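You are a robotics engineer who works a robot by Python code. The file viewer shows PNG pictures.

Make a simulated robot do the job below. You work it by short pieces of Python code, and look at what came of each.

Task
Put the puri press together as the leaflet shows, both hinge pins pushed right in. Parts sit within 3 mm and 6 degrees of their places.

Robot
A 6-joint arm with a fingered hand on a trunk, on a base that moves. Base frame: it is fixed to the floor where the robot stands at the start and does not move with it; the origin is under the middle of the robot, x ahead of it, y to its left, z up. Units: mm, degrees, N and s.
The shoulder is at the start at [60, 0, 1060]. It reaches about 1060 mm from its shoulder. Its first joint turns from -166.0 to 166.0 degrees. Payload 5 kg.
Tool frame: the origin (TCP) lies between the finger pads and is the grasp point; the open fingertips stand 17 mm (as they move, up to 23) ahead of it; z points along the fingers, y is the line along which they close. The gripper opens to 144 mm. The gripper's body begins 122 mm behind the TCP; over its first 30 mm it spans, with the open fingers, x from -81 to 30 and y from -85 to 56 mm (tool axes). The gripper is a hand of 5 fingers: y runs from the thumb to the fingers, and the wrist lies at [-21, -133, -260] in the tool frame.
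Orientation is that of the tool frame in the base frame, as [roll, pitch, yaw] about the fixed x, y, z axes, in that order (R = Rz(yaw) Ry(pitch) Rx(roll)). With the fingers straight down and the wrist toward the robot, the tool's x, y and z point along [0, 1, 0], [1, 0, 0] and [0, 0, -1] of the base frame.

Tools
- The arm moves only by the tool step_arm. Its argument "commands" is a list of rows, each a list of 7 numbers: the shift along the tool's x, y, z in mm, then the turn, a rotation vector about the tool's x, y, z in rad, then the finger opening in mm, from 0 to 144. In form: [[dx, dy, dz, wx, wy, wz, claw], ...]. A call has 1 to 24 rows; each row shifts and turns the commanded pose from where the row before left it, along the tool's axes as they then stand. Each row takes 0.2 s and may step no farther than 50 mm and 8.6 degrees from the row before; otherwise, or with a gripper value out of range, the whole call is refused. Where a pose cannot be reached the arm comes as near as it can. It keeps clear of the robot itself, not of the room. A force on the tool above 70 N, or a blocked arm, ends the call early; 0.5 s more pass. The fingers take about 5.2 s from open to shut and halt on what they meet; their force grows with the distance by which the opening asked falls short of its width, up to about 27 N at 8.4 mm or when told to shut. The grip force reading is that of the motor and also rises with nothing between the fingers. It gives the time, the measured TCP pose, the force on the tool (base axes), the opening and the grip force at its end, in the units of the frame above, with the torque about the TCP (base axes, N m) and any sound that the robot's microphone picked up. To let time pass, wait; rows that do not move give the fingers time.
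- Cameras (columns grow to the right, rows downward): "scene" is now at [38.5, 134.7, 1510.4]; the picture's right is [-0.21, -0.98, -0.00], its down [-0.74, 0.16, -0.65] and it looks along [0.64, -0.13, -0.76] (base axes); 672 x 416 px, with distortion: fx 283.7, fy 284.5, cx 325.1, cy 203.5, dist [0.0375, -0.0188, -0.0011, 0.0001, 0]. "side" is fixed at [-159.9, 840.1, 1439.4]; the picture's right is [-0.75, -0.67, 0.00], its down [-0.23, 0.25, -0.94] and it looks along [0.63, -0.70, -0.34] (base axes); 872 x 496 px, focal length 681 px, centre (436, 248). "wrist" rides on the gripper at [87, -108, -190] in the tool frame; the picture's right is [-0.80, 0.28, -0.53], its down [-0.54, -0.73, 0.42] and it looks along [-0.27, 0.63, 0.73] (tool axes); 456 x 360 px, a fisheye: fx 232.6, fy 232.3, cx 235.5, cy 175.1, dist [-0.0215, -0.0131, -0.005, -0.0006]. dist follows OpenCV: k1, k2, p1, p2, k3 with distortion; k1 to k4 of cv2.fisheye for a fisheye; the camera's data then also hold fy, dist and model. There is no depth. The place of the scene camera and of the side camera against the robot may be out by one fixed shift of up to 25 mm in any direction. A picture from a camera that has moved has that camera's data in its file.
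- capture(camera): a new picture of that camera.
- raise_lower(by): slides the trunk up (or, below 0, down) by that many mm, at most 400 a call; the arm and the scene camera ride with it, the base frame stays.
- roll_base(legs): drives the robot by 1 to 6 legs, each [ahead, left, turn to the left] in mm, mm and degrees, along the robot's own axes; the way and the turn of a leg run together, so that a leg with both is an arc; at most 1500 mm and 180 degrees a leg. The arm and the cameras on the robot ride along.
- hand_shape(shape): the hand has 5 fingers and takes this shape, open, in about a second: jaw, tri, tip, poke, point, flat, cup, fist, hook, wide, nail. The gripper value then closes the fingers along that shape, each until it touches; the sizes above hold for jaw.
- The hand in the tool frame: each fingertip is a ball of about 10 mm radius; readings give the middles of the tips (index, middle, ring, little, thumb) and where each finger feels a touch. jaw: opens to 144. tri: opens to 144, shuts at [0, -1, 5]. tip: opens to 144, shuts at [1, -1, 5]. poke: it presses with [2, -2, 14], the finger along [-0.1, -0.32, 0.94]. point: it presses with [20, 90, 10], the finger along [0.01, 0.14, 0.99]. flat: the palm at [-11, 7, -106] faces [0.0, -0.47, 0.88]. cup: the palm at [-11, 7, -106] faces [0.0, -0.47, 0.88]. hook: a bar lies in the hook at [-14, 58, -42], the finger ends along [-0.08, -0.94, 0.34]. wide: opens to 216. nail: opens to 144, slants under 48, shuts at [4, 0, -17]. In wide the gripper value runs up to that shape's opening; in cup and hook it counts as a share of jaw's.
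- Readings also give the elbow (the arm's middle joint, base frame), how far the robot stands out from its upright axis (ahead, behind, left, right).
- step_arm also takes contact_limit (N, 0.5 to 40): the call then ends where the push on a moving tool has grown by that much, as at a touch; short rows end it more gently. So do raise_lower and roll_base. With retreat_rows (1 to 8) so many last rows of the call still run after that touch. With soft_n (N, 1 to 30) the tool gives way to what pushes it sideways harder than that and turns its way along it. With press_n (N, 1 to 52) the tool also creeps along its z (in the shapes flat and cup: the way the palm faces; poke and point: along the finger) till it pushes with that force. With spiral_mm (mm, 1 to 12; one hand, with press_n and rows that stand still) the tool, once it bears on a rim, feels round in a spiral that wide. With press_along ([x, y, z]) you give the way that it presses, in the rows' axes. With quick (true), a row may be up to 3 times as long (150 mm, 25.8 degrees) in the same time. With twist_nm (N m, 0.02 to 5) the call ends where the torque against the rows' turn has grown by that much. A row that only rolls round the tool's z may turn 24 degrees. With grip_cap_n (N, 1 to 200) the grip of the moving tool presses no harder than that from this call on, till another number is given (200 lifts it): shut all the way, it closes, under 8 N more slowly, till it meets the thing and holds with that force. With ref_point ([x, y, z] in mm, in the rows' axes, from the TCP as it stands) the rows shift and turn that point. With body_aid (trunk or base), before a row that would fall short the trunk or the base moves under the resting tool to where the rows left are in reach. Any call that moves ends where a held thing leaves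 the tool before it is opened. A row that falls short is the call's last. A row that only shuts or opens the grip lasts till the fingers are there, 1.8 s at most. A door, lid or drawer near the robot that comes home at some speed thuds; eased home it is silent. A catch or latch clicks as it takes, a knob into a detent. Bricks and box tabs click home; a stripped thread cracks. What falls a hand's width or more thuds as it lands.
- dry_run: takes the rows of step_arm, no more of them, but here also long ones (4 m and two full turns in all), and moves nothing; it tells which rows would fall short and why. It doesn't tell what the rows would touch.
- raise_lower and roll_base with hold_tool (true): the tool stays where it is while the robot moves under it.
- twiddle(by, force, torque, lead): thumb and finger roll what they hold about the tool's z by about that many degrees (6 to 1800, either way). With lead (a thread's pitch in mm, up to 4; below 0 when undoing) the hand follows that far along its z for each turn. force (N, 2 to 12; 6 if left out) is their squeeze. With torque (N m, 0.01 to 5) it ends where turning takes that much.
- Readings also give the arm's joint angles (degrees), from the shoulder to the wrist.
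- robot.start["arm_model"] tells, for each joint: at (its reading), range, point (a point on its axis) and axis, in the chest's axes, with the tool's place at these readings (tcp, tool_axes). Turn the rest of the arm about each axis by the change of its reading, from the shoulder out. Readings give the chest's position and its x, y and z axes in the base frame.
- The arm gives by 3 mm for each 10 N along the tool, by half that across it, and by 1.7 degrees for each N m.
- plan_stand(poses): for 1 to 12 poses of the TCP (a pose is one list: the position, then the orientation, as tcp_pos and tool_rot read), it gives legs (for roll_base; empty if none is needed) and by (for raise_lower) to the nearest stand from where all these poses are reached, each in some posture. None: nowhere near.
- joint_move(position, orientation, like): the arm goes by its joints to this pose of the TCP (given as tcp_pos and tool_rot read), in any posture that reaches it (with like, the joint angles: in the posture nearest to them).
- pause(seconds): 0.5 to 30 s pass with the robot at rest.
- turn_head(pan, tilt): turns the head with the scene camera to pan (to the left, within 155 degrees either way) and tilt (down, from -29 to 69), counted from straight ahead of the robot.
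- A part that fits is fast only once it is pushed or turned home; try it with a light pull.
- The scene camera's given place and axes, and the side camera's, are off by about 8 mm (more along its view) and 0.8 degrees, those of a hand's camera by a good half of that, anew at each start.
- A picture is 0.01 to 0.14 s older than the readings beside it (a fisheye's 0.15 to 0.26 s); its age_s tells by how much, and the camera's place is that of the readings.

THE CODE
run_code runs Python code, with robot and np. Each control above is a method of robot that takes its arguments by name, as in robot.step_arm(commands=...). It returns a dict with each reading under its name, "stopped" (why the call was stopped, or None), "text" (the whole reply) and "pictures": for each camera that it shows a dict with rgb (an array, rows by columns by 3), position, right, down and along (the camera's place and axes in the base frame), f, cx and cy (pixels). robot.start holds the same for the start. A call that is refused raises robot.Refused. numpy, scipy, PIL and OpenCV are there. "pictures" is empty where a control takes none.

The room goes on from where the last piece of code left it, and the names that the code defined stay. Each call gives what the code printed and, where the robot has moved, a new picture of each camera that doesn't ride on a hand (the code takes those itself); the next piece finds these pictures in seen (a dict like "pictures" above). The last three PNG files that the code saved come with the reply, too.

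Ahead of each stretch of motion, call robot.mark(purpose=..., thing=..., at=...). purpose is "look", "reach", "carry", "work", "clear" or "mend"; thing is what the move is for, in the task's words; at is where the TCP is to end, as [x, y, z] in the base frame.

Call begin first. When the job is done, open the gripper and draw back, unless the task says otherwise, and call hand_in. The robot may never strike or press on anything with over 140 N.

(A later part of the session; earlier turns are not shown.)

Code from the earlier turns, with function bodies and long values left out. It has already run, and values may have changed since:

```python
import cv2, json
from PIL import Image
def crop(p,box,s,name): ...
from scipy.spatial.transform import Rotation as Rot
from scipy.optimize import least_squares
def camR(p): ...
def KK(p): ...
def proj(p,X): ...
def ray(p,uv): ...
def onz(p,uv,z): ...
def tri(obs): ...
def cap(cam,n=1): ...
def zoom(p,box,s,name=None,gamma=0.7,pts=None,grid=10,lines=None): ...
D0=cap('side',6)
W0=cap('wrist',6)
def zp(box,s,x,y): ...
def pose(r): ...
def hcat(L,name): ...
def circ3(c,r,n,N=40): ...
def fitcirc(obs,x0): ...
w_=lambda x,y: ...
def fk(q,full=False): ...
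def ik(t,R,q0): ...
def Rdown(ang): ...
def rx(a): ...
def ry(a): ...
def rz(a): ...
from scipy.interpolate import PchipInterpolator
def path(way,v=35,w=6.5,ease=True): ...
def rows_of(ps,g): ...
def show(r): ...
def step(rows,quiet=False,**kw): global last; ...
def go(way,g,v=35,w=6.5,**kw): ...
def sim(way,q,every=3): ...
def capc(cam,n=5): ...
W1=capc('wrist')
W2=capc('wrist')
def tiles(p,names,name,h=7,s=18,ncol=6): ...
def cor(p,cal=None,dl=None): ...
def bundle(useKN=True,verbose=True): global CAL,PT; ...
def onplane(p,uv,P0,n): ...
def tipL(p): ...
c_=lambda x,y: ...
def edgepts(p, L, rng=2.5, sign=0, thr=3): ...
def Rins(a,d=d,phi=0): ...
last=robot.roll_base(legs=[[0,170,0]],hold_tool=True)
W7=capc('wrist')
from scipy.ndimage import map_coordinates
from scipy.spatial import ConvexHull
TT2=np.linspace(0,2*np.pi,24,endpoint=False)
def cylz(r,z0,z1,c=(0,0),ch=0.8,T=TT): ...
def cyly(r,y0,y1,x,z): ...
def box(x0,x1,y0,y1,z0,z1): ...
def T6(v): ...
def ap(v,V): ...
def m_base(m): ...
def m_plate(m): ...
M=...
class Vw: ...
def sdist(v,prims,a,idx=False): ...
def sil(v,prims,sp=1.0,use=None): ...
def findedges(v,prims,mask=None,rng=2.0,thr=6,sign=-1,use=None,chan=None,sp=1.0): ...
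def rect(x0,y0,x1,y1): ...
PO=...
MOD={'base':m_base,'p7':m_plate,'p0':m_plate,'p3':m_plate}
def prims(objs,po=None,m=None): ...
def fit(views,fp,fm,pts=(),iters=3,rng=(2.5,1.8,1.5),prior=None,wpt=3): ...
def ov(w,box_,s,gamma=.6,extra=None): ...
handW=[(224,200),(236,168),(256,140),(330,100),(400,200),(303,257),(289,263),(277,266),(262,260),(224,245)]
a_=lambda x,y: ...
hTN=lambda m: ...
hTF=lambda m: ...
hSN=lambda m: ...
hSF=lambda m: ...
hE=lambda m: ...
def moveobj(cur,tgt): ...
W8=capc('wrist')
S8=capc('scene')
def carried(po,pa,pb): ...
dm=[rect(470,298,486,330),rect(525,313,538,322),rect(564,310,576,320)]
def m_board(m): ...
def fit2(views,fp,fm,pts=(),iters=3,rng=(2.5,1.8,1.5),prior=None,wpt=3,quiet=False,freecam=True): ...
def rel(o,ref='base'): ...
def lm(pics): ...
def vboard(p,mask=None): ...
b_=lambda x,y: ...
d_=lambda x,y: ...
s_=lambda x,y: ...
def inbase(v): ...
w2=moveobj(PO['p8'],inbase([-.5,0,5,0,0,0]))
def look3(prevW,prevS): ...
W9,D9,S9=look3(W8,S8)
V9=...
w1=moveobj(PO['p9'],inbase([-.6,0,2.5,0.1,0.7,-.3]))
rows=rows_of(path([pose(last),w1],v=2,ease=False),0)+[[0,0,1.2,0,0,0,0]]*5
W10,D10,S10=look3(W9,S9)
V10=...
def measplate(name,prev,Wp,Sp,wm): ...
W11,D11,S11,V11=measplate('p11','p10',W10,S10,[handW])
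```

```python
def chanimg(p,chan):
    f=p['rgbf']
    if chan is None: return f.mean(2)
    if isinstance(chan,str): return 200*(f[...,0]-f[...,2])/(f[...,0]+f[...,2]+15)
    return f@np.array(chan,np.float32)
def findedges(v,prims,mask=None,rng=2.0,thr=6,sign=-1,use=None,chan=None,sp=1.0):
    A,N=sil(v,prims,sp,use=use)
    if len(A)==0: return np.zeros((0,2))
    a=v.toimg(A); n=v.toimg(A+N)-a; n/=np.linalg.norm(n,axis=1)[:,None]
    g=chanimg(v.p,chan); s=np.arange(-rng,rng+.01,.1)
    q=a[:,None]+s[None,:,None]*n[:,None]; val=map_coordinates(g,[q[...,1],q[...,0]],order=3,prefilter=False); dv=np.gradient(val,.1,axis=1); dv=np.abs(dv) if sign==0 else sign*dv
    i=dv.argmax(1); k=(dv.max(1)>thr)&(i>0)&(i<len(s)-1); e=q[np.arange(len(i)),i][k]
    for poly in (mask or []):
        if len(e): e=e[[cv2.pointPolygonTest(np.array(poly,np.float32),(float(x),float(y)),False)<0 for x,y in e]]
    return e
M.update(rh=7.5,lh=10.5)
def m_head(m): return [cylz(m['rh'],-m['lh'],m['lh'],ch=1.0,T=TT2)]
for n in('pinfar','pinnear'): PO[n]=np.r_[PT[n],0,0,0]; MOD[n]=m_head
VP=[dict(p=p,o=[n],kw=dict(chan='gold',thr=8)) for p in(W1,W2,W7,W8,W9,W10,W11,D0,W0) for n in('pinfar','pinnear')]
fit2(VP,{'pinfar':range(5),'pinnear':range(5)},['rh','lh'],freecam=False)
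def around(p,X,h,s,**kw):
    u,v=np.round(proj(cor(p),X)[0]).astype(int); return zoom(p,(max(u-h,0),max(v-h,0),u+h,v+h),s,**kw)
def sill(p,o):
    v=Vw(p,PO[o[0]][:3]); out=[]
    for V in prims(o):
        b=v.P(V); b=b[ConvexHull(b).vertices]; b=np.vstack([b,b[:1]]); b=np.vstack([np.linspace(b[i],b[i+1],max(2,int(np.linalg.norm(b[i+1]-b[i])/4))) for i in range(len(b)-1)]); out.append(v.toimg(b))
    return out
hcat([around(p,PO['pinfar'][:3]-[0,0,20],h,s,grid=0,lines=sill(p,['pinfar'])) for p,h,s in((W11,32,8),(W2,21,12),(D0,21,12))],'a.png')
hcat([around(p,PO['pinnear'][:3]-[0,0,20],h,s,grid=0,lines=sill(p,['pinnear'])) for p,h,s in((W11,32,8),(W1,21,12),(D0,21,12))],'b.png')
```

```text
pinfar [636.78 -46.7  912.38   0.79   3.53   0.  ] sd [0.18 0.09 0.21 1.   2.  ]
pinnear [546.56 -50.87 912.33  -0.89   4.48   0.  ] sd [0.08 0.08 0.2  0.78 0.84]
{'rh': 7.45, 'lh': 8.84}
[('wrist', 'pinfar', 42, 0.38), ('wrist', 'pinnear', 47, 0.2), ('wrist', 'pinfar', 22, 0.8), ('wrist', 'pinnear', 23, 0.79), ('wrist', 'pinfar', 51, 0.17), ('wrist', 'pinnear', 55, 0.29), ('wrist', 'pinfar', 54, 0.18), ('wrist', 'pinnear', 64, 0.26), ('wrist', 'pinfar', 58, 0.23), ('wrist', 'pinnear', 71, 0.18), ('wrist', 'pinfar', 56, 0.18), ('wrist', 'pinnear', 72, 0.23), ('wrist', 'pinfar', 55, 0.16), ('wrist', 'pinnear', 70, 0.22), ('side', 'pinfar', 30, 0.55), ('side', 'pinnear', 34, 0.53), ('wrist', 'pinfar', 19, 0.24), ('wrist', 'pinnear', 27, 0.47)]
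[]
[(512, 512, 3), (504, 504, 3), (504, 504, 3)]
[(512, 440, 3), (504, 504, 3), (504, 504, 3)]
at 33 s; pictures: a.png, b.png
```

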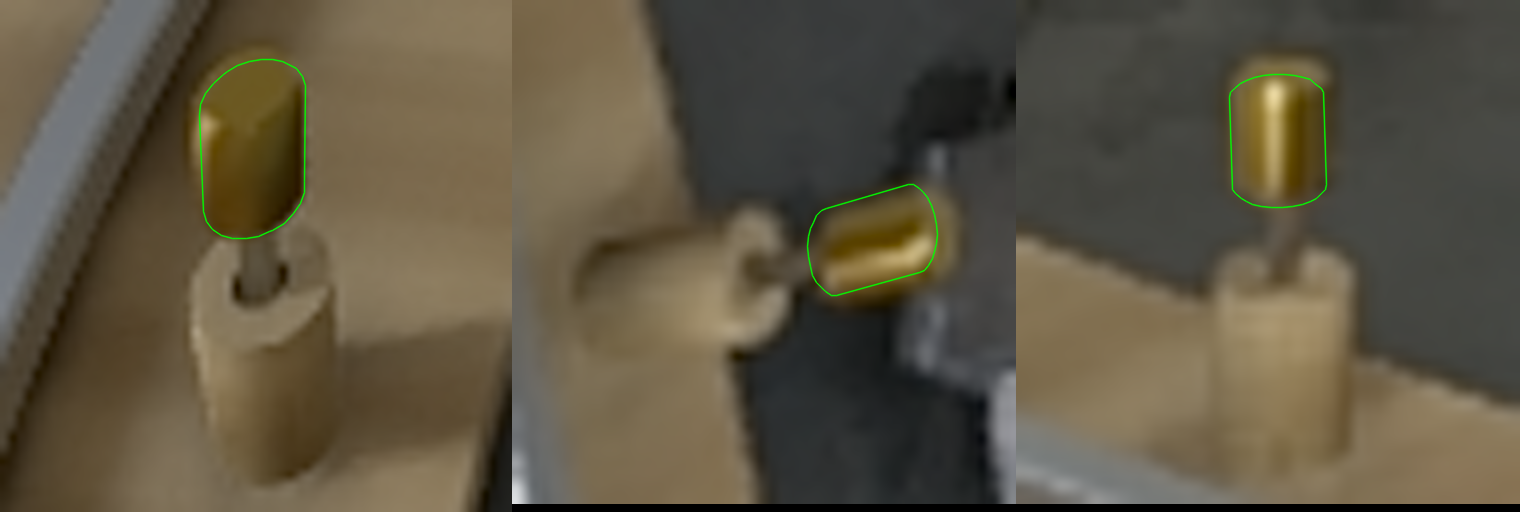

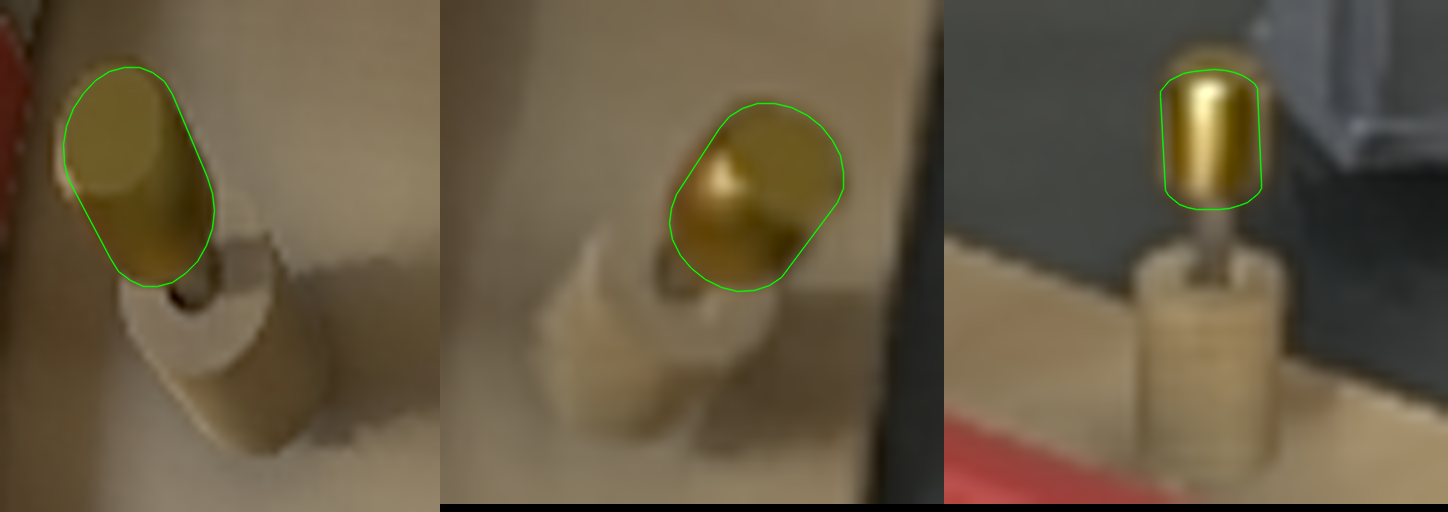

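```python
robot.mark(purpose='clear',thing='top plate',at=[546,-256,945])
step([[0,0,0,0,0,0,30]],quiet=True); print(last['grip_width'],last.get('touch'))
robot.mark(purpose='reach',thing='first hinge pin',at=[634,-45,923])
t,R=pose(last); Rk=Rdown(-30)
go([(t+[0,0,25],R),(t+[12,28,60],Rk),((625,-66,962),Rk),((634,-45.2,950),Rk)],30,v=30)
W12,D12,S12=look3(W11,S11)
zoom(W12,(0,0,456,360),3,'a.png',grid=0)
hcat([zoom(W12,(180,180,280,270),8,lines=tipL(W12)+sill(W12,['pinfar'])),zoom(D12,(400,240,490,330),8,lines=tipL(D12))],'b.png')
```

```text
29.9 [None, None, None, None, [4.4, -30.7, 17.9]]
{'stopped': None, 'time': 38.8, 'tcp_pos': [631.0, -46.5, 947.4], 'tool_rot': [180.0, 0.2, 60.6], 'ft_force': [-0.4, -0.9, 0.0], 'moment': [0.0, 0.01, -0.01], 'grip_width': 29.9, 'grip_force': 0.0, 'fingertips': [[12.1, 24.9, 6.4], [-11.1, 24.9, 5.7], [-34.7, -9.9, -78.5], [-50.7, -11.4, -87.8], [-0.2, -26.2, 4.3]], 'joint angles': [21.1, 11.7, 0.0, 111.2, -20.5, 24.2, 14.0]}
{"joints allow a turn about the tool's z of": [0.0, 0.0]}
[(720, 800, 3), (720, 720, 3)]
at 39 s; pictures: scene, side, a.png, b.png
```

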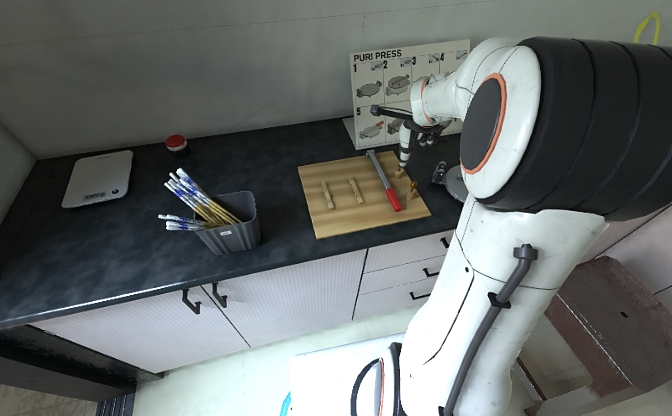

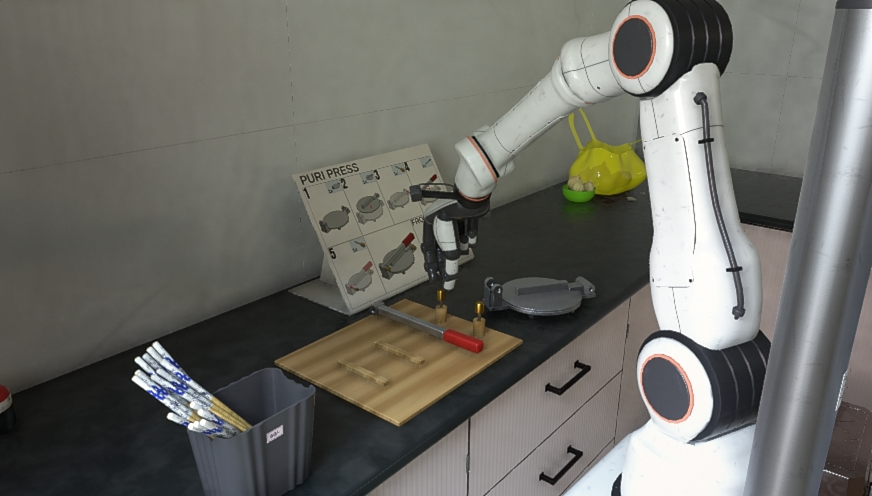

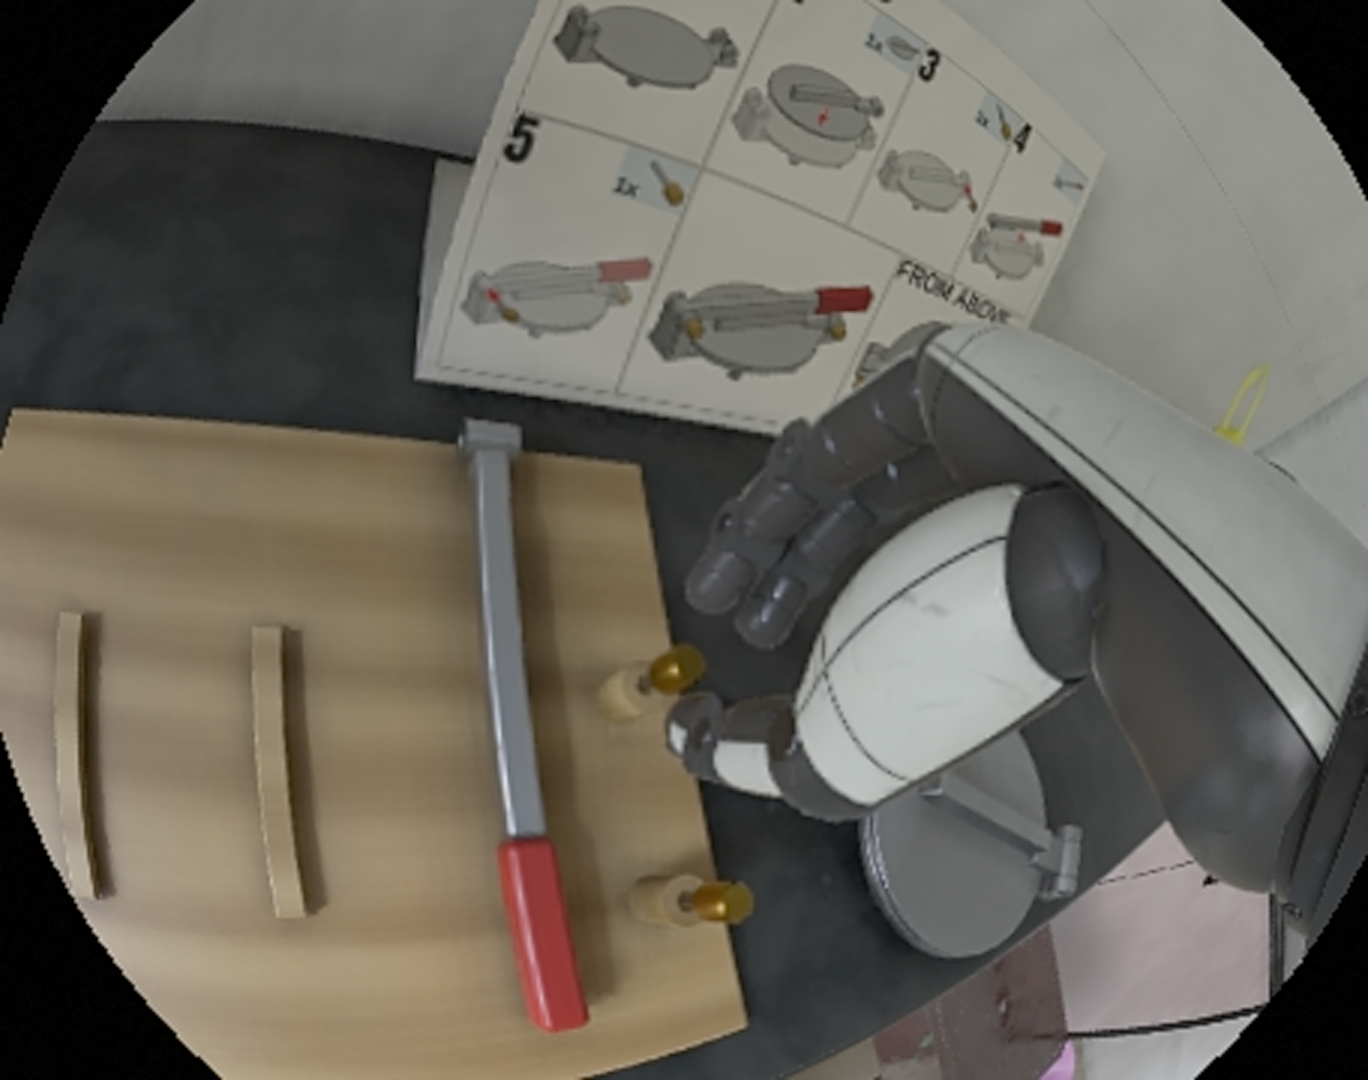

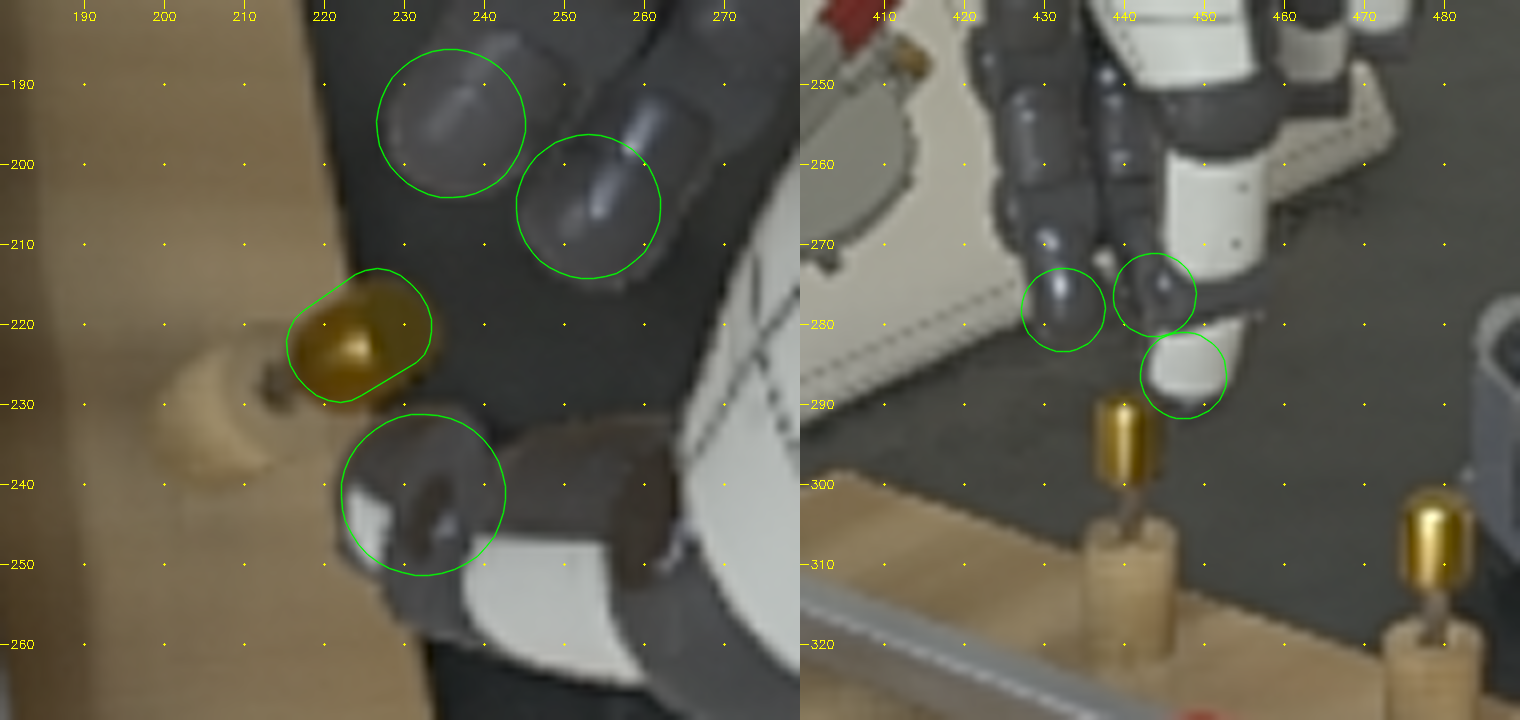

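```python
handW2=[(220,195),(236,165),(256,138),(330,100),(456,200),(456,330),(405,300),(360,235),(289,269),(277,275),(224,262),(218,245)]
PO['p12']=inbase([0,0,2.2,0,0,0]); MOD['p12']=m_plate
V12=[dict(p=W12,o=['base','p12'],mask=[handW2]),dict(p=D12,o=['base','p12'],mask=dm)]
fit2(V12+[vboard(W12,[rect(212,210,250,265),rect(228,290,255,310)])],{'p12':[0,1,5]},[],prior=lambda po,m:[rel('p12')[5]/.5]); print(rel('p12'))
def intool(p,X,true=True):
    # world point -> tool frame, through the registered camera and the fixed hand-eye
    qa=cor(p); qb=cor(p,dl=np.zeros(6)); c=(np.array(X)-qa['position'])@camR(qa); Y=qb['position']+c@camR(qb).T; t,R=p['tcp']; return (Y-t)@R
Xp,e=tri([(cor(W12),zp((180,180),8,367,337)),(cor(D12),zp((400,240),8,1124-800,440))]); print(Xp,e,intool(W12,Xp))
Xn,e=tri([(cor(W12),zp((0,0),3,724,901)),(cor(D12),zp((400,240),8,1434-800,544))]); print(Xn,e)
zoom(W12,(280,235,370,325),10,'a.png',lines=sill(W12,['p12'])[:2],grid=0)
```

```text
p12 [ 546.81 -254.83  875.04    0.      0.     59.32] sd [0.25 0.36 0.26]
[('wrist', 'p12', 167, 0.25), ('side', 'p12', 223, 0.18), ('wrist', 'board', 145, 0.15)]
[]
wrist [-0.49  0.6   1.87  0.15 -0.11  0.06]
[-1.14 -0.25  2.2   0.    0.   -0.12]
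[637.16 -47.04 913.72] [array([-0.4, -0.2]), array([ 0.3, -0.1])] [ 2.29  4.61 31.69]
[546.09 -51.3  913.9 ] [array([-0.6, -0.2]), array([ 0.3, -0.2])]
at 39 s; pictures: a.png
```

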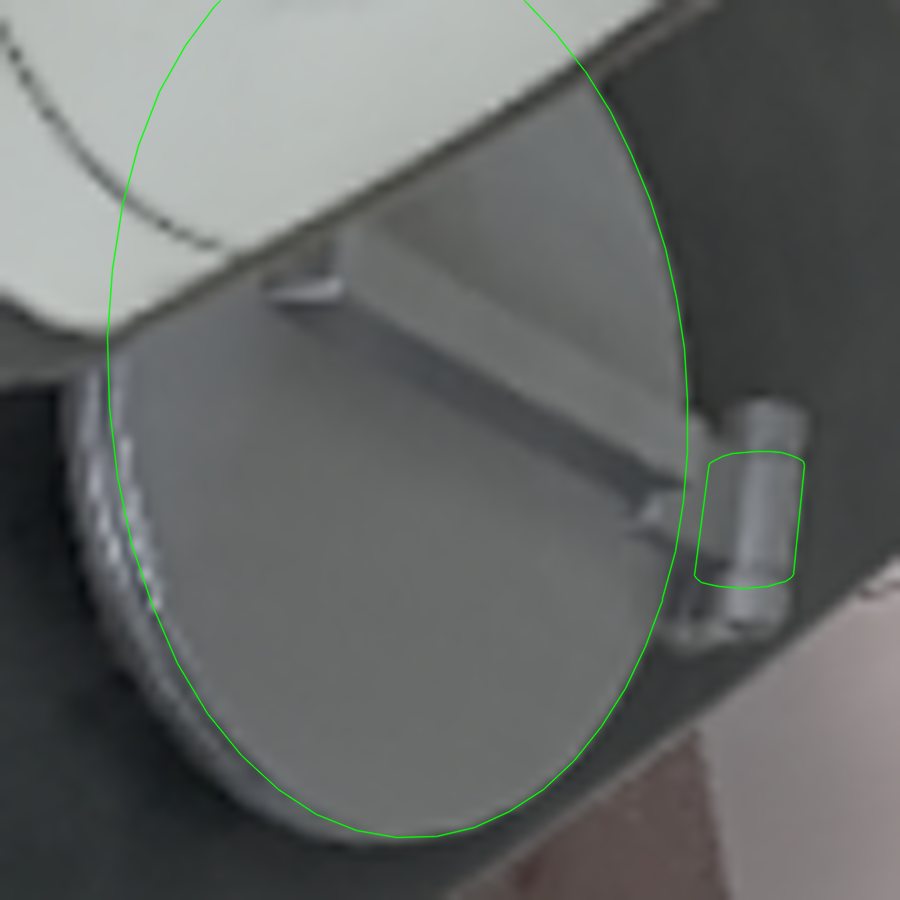

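```python
step([[1,1.2,6,0,0,0,30],[1,1.1,10,0,0,0,30],[0,0,5.5,0,0,0,26],[0,0,2,0,0,0,22]])
step([[0,0,0,0,0,0,0]]*2,grip_cap_n=14)
W13,D13,S13=look3(W12,S11)
hcat([zoom(W13,(190,170,290,260),8),zoom(D13,(400,245,490,335),8)],'b.png')
```

```text
{'stopped': None, 'time': 40.1, 'tcp_pos': [635.5, -45.3, 923.7], 'tool_rot': [179.9, 0.0, 60.5], 'ft_force': [0.4, 0.3, -1.0], 'moment': [0.03, -0.03, 0.03], 'grip_width': 25.4, 'grip_force': 7.7, 'fingertips': [[11.5, 20.4, 4.2], [-12.4, 18.5, 4.4], [-35.1, -9.9, -80.2], [-52.5, -12.0, -88.8], [1.0, -19.1, 3.7]], 'joint angles': [20.8, 14.1, 0.0, 111.8, -22.3, 20.9, 17.9]}
{"joints allow a turn about the tool's z of": [0.0, 0.0]}
{'stopped': None, 'time': 42.1, 'tcp_pos': [635.6, -45.3, 923.9], 'tool_rot': [179.9, 0.0, 60.5], 'ft_force': [0.7, 0.3, 0.7], 'moment': [0.0, 0.0, 0.05], 'grip_width': 5.0, 'grip_force': 10.1, 'fingertips': [[12.2, 10.2, 6.3], [-12.6, 6.0, 4.8], [-34.8, -8.9, -87.6], [-50.9, -10.5, -96.3], [0.6, -18.6, 4.3]], 'joint angles': [20.8, 14.1, 0.0, 111.9, -22.4, 20.8, 18.0]}
{'mean force': [0.16, -0.15, 0.14], 'touch': [[6.6, 4.0, 5.8], [-6.3, 1.7, 4.9], None, None, [1.8, -8.9, 3.5]], "joints allow a turn about the tool's z of": [0.0, 0.0]}
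[(720, 800, 3), (720, 720, 3)]
at 42 s; pictures: scene, side, b.png
```

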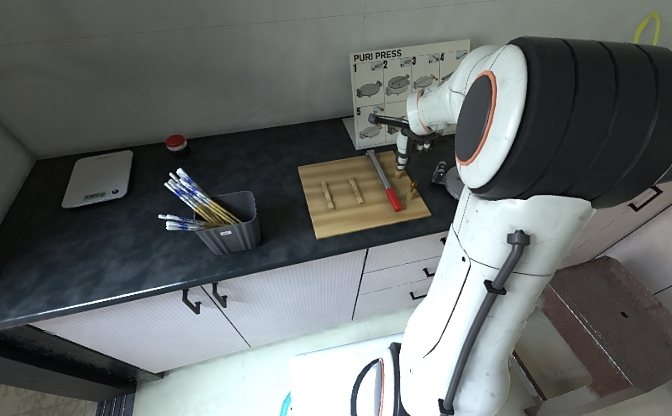

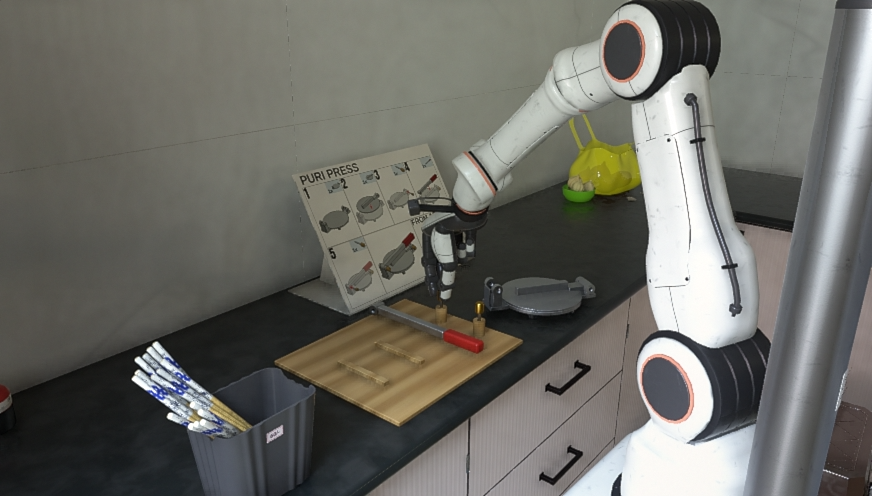

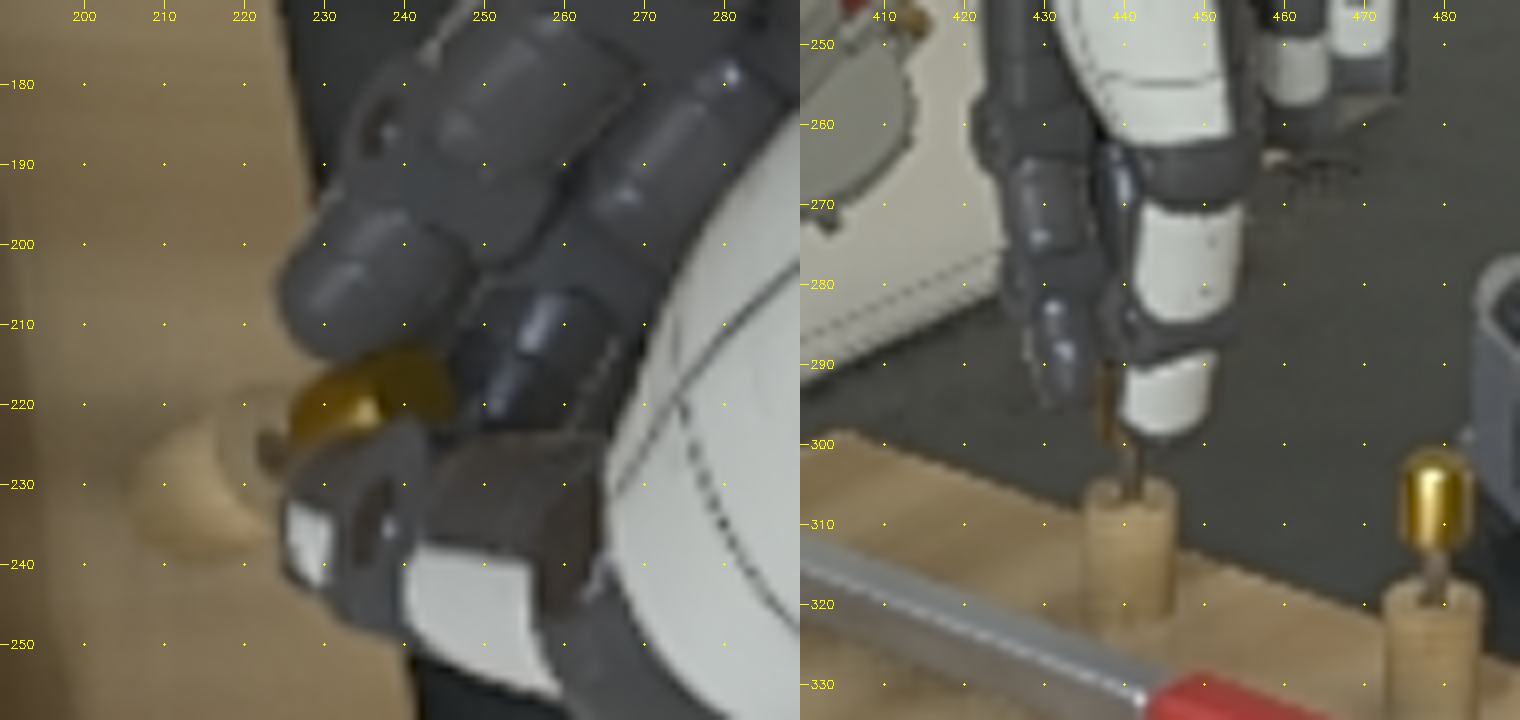

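```python
robot.mark(purpose='carry',thing='first hinge pin',at=[410,-294,882])
t,R=pose(last)
go([(t+[0,0,40],R),(t+[-5,-10,105],R)],0,v=18)
W14,D14,S14=look3(W12,S11)
t,R=pose(last); c=t+R@[0,0,30]
hcat([around(W14,c,35,8),around(D14,c,28,10),around(S14,c,20,14)],'b.png')
```

```text
{'stopped': None, 'time': 44.2, 'tcp_pos': [632.2, -55.1, 1030.8], 'tool_rot': [179.9, 0.0, 60.5], 'ft_force': [0.1, -0.9, -0.6], 'moment': [0.01, 0.02, -0.02], 'grip_width': 4.8, 'grip_force': 9.8, 'fingertips': [[12.2, 10.2, 6.3], [-12.6, 6.0, 4.8], [-35.8, -6.0, -93.3], [-53.0, -7.3, -99.7], [-1.2, -17.9, 3.9]], 'joint angles': [22.1, 7.2, 0.0, 104.6, -18.0, 36.7, 3.8]}
{'touch': [[8.0, 4.3, 6.0], [-6.5, 2.3, 4.7], None, None, [0.4, -8.8, 4.3]], "joints allow a turn about the tool's z of": [120.0, -120.0]}
[(560, 560, 3), (560, 560, 3), (560, 560, 3)]
at 44 s; pictures: scene, side, b.png
```

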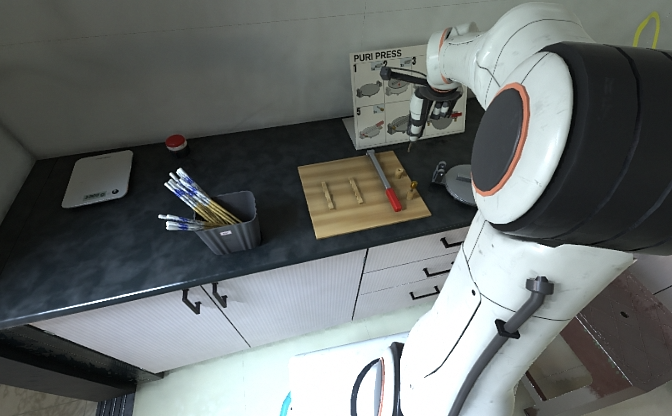

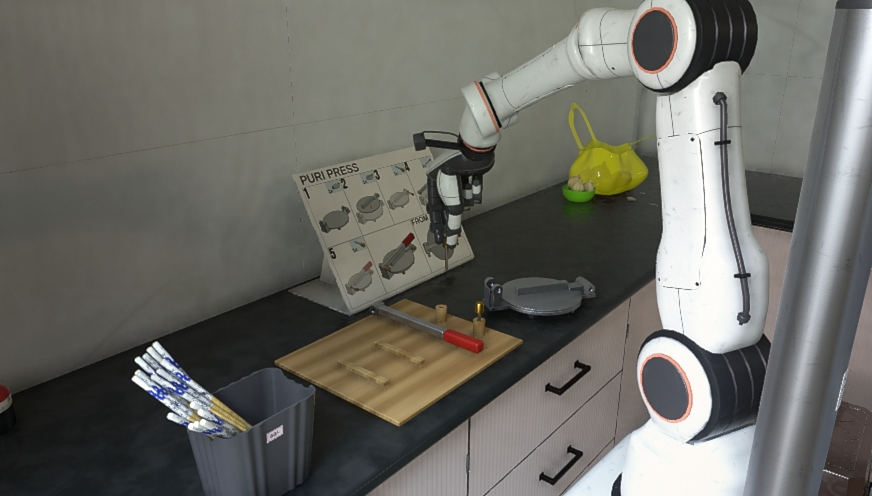

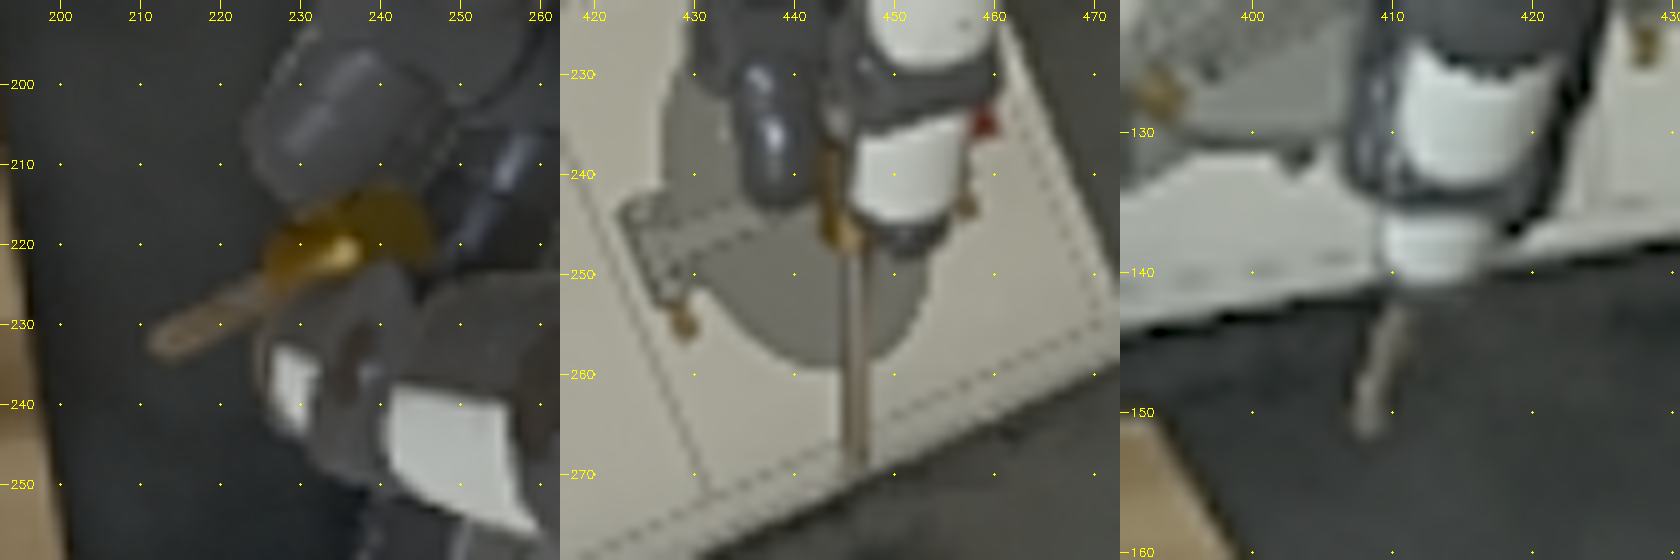

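```python
def abox(p,X,h): u,v=np.round(proj(cor(p),X)[0]).astype(int); return (max(u-h,0),max(v-h,0))
bw,bd,bs=abox(W14,c,35),abox(D14,c,28),abox(S14,c,20)
fit2([dict(p=W14,o=['base','p12'],mask=[handW2]),vboard(W14,[rect(205,190,280,265)]),vboard(S14)],{},[])
tip,e=tri([(cor(W14),zp(bw,8,168,341)),(cor(D14),zp(bd,10,856-560,465)),(cor(S14),zp(bs,14,1365-1120,428))]); print(tip,e,intool(W14,tip))
und,e=tri([(cor(W14),zp(bw,8,313,261)),(cor(D14),zp(bd,10,857-560,240))]); print(und,e,intool(W14,und))
CH=np.array([0,171,1060.])
Rb=T6(PO['base'])[1]; d=-Rb[:,1]; HS=ap(PO['base'],hSN(M)); HT=ap(PO['base'],hTN(M)); print(d,HS,HT)
KEY=np.array([[0,0,64],[87,-108,-190],[25,45,-100],[-82,30,-110],[10,-65,-90],[-21,-133,-260]])
def simj(qa,qb,n=9):
    for s in np.linspace(0,1,n):
        T,RR,pp=fk(np.array(qa)+(np.array(qb)-qa)*s,True); print(T.round(),*[(T+RR@k).round() for k in KEY[[0,1,2,4,5]]],pp[3].round())
Ri=Rins(-3,d); Tpre=HS-d*100+[0,0,45]
qb,e=ik(Tpre,Ri,[79,35,0,125,-62,-90,-61]); print(qb,e); simj(last['joint angles'],qb)
for k in(70,45,19): print(ik(HS-d*k,Ri,qb))
```

```text
[('wrist', 'p12', 185, 0.15), ('wrist', 'board', 208, 0.2), ('scene', 'board', 114, 0.11)]
[]
wrist [-0.6   0.64  2.02  0.    0.02 -0.01]
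scene [ 0.2   0.22  0.   -0.01  0.02  0.01]
[631.5  -56.19 964.46] [array([0.3, 0.3]), array([-0.2,  0.2]), array([ 0. , -0.1])] [-0.82 -0.86 64.31]
[ 632.21  -55.88 1009.71] [array([0.7, 0.5]), array([-0.5,  0.1])] [-0.22 -0.31 19.06]
[ 0.86 -0.51 -0.  ] [ 474.05 -331.68  881.21] [ 579.97 -152.27  905.52]
[  85.32   39.2     0.    119.87  -54.   -112.78  -29.68] 8.578433467515762e-10
[ 630.  -56. 1030.] [630. -56. 966.] [ 579.   73. 1220.] [ 682.  -56. 1130.] [ 579.  -15. 1120.] [ 504.   -9. 1290.] [ 137.  140. 1406.]
[ 628. -173. 1009.] [ 632. -191.  948.] [ 554.   -5. 1156.] [ 674. -141. 1107.] [ 568. -116. 1084.] [ 484.  -73. 1243.] [ 153.  118. 1400.]
[ 613. -268.  995.] [ 620. -299.  939.] [ 513.  -79. 1095.] [ 651. -207. 1081.] [ 543. -202. 1052.] [ 450. -132. 1197.] [ 163.   91. 1391.]
[ 589. -336.  981.] [ 602. -377.  934.] [ 461. -146. 1038.] [ 617. -251. 1050.] [ 510. -270. 1024.] [ 405. -183. 1150.] [ 167.   61. 1381.]
[ 560. -375.  966.] [ 580. -423.  928.] [ 401. -202.  986.] [ 572. -275. 1016.] [ 470. -316.  996.] [ 351. -224. 1105.] [ 164.   30. 1370.]
[ 526. -387.  949.] [ 555. -436.  920.] [ 339. -245.  939.] [ 519. -279.  981.] [ 426. -341.  969.] [ 290. -254. 1061.] [ 153.   -1. 1357.]
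[ 486. -373.  934.] [ 525. -420.  914.] [ 278. -271.  898.] [ 459. -265.  948.] [ 379. -343.  945.] [ 225. -270. 1018.] [ 136.  -32. 1343.]
[ 441. -336.  925.] [ 489. -377.  915.] [ 221. -280.  863.] [ 393. -234.  922.] [ 330. -326.  925.] [ 160. -274.  978.] [ 111.  -59. 1327.]
[ 388. -281.  926.] [ 443. -313.  926.] [ 172. -273.  834.] [ 325. -190.  904.] [ 278. -291.  913.] [  96. -264.  940.] [  81.  -82. 1310.]
(array([  82.23,   47.27,    0.  ,  114.04,  -51.93, -111.31,  -32.69]), np.float64(3.7526053279136874e-13))
(array([  79.84,   48.38,    0.  ,  111.11,  -50.3 , -110.03,  -31.56]), np.float64(8.072429566224566e-13))
(array([  77.53,   49.65,    0.  ,  107.83,  -48.88, -108.58,  -30.37]), np.float64(6.654421099039298e-12))
at 44 s; pictures: none, as the robot has not moved
```

```python
def jmove(T,R,like):
    global last
    last=robot.joint_move(position=[float(x) for x in T],orientation=[float(x) for x in Rot.from_matrix(R).as_euler('xyz',degrees=True)],like=[float(x) for x in like]); show(last)
Tpre=HS-d*100+[0,0,58]; qb,e=ik(Tpre,Ri,qb)
jmove(Tpre,Ri,qb)
W15,D15,S15=look3(W14,S14)
zoom(W15,(0,0,456,360),3,'a.png',grid=0,lines=sill(W15,['base']))
```

```text
Traceback (most recent call last):
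  File "code37", line 6, in <module>
    jmove(Tpre,Ri,qb)
    ~~~~~^^^^^^^^^^^^
  File "code37", line 4, in jmove
    last=robot.joint_move(position=[float(x) for x in T],orientation=[float(x) for x in Rot.from_matrix(R).as_euler('xyz',degrees=True)],like=[float(x) for x in like]); show(last)
Refused: it found no way there; nothing moved
at 44 s; pictures: scene, side
```

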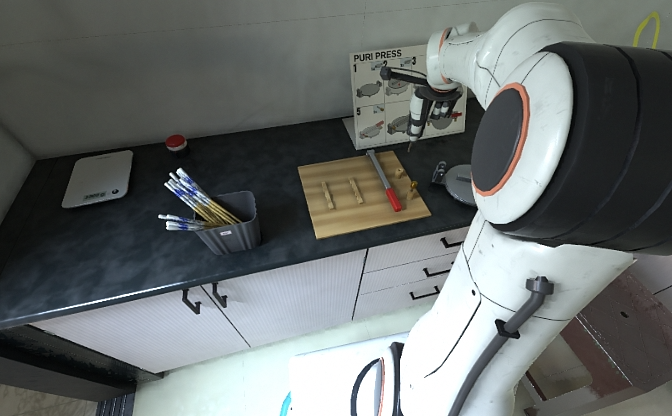

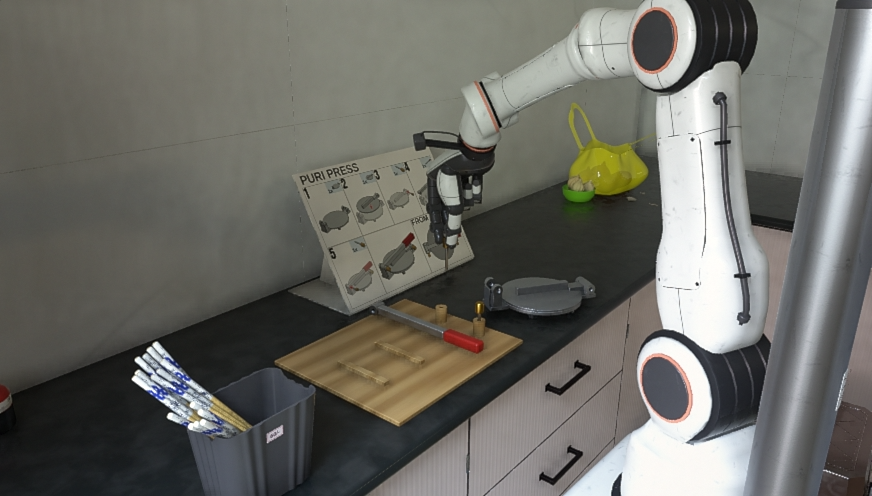

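```python
def jpath(qa,qb,via,n):
    # wrist joints by interpolation, arm joints so that the TCP follows the given points
    qa=np.array(qa,float); qb=np.array(qb,float); P_=np.array([fk(qa)[0]]+list(via)+[fk(qb)[0]],float); sp=PchipInterpolator(np.linspace(0,1,len(P_)),P_)
    wt=np.ones(n); wt[0]=wt[-1]=.3; wt[1]=wt[-2]=.7; u=np.r_[0,np.cumsum(wt)]/wt.sum(); out=[]
    for s in np.clip(u,0,1):
        q=qa+(qb-qa)*s
        def f(x): qq=q.copy(); qq[[0,1,3]]=x; return fk(qq)[0]-sp(s)
        q[[0,1,3]]=least_squares(f,q[[0,1,3]]).x; out.append(q)
    return out
Tpre=HS-d*100+[0,0,25]; qb,e=ik(Tpre,Ri,qb)
Qs=jpath(last['joint angles'],qb,[(540,-270,1000)],22)
for q in Qs[::2]:
    T,RR=fk(q); print(q.round(),T.round(),*[(T+RR@k).round() for k in KEY[[0,1,2]]])
rows=rows_of([fk(q) for q in Qs],0); a=np.array(rows); print(np.linalg.norm(a[:,:3],axis=1).max(),np.degrees(np.linalg.norm(a[:,3:6],axis=1)).max())
r=robot.dry_run(commands=rows); print(r)
```

```text
[ 22.   7.   0. 105. -18.  37.   4.] [ 630.  -56. 1030.] [630. -56. 966.] [ 579.   73. 1220.] [ 682.  -56. 1130.]
[ 24.   6.   0. 108. -20.  29.   2.] [ 624.  -88. 1030.] [626. -95. 966.] [ 559.   59. 1202.] [ 672.  -73. 1131.]
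[ 29.   5.   0. 113. -23.  14.  -2.] [ 609. -147. 1027.] [ 615. -168.  966.] [ 520.   24. 1161.] [ 650. -106. 1123.]
[ 34.   5.   0. 118. -27.  -1.  -5.] [ 592. -200. 1021.] [ 602. -231.  966.] [ 479.  -17. 1118.] [ 625. -135. 1107.]
[ 40.   6.   0. 122. -31. -16.  -9.] [ 572. -241. 1013.] [ 587. -280.  965.] [ 437.  -59. 1076.] [ 597. -157. 1085.]
[ 46.   7.   0. 126. -34. -31. -12.] [ 551. -265. 1005.] [ 571. -310.  964.] [ 392.  -95. 1037.] [ 563. -169. 1061.]
[ 53.   9.   0. 129. -38. -45. -16.] [ 528. -272.  995.] [ 555. -319.  961.] [ 346. -124. 1003.] [ 526. -167. 1036.]
[ 60.  12.   0. 132. -41. -60. -19.] [ 502. -275.  981.] [ 536. -322.  953.] [ 301. -153.  969.] [ 485. -168. 1009.]
[ 67.  18.   0. 132. -45. -75. -23.] [ 473. -278.  963.] [ 513. -323.  942.] [ 259. -184.  932.] [ 441. -171.  978.]
[ 75.  26.   0. 129. -49. -90. -26.] [ 441. -280.  942.] [ 487. -321.  928.] [ 220. -217.  889.] [ 395. -177.  944.]
[  82.   36.    0.  123.  -52. -105.  -30.] [ 406. -281.  919.] [ 459. -317.  913.] [ 186. -253.  840.] [ 349. -185.  906.]
[  85.   42.    0.  119.  -54. -113.  -32.] [ 388. -281.  906.] [ 443. -313.  906.] [ 172. -273.  814.] [ 325. -190.  884.]
31.41405107474322 7.384047275524868
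{'stopped': None, 'text': 'every row is in reach\nfingertips at the last pose, as now bent (base frame): [[398.0, -273.0, 892.0], [395.0, -277.0, 917.0], [304.0, -238.0, 940.0], [296.0, -237.0, 956.0], [382.0, -296.0, 904.0]]', 'every row is in reach': '', 'fingertips at the last pose, as now bent (base frame)': [[398.0, -273.0, 892.0], [395.0, -277.0, 917.0], [304.0, -238.0, 940.0], [296.0, -237.0, 956.0], [382.0, -296.0, 904.0]], 'pictures': {}}
at 44 s; pictures: scene, side
```

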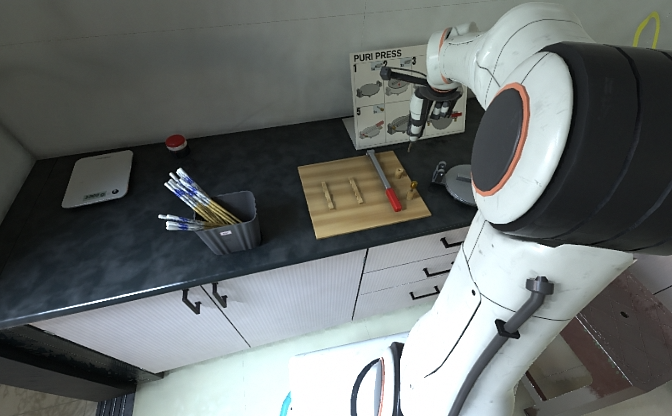

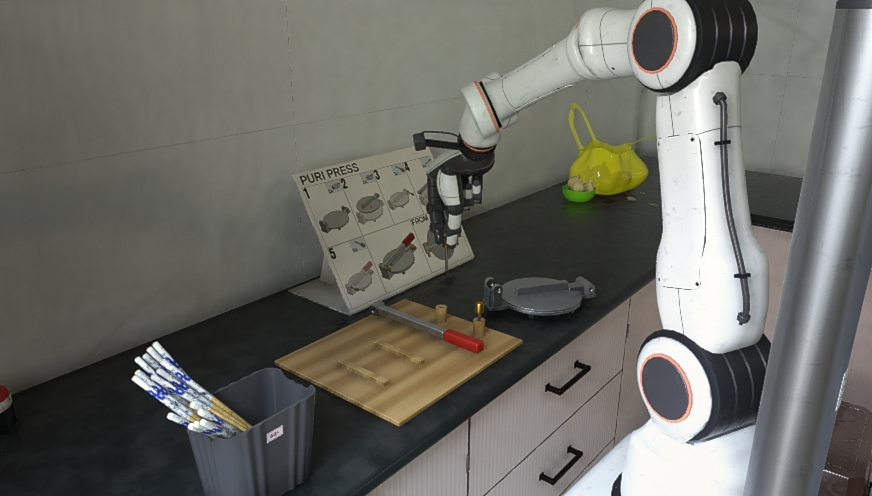

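```python
step(rows)
W15,D15,S15=look3(W14,S14)
zoom(W15,(0,0,456,360),3,'a.png',grid=0,lines=sill(W15,['base']))
```

```text
{'stopped': None, 'time': 49.7, 'tcp_pos': [387.9, -278.0, 905.0], 'tool_rot': [94.0, 87.0, 63.3], 'ft_force': [-0.2, -0.1, -0.2], 'moment': [0.04, 0.04, -0.01], 'grip_width': 2.8, 'grip_force': 13.8, 'fingertips': [[13.6, 8.9, 5.2], [-12.7, 3.4, 4.9], [-35.8, -6.0, -93.3], [-53.0, -7.3, -99.7], [-1.1, -16.7, 4.0]], 'joint angles': [85.3, 42.1, 0.0, 119.4, -54.1, -112.5, -32.3]}
{'touch': [[8.2, 4.5, 5.4], [-5.5, 1.8, 4.1], None, None, [0.7, -8.8, 4.3]], "joints allow a turn about the tool's z of": [50.0, -100.0]}
at 50 s; pictures: scene, side, a.png
```

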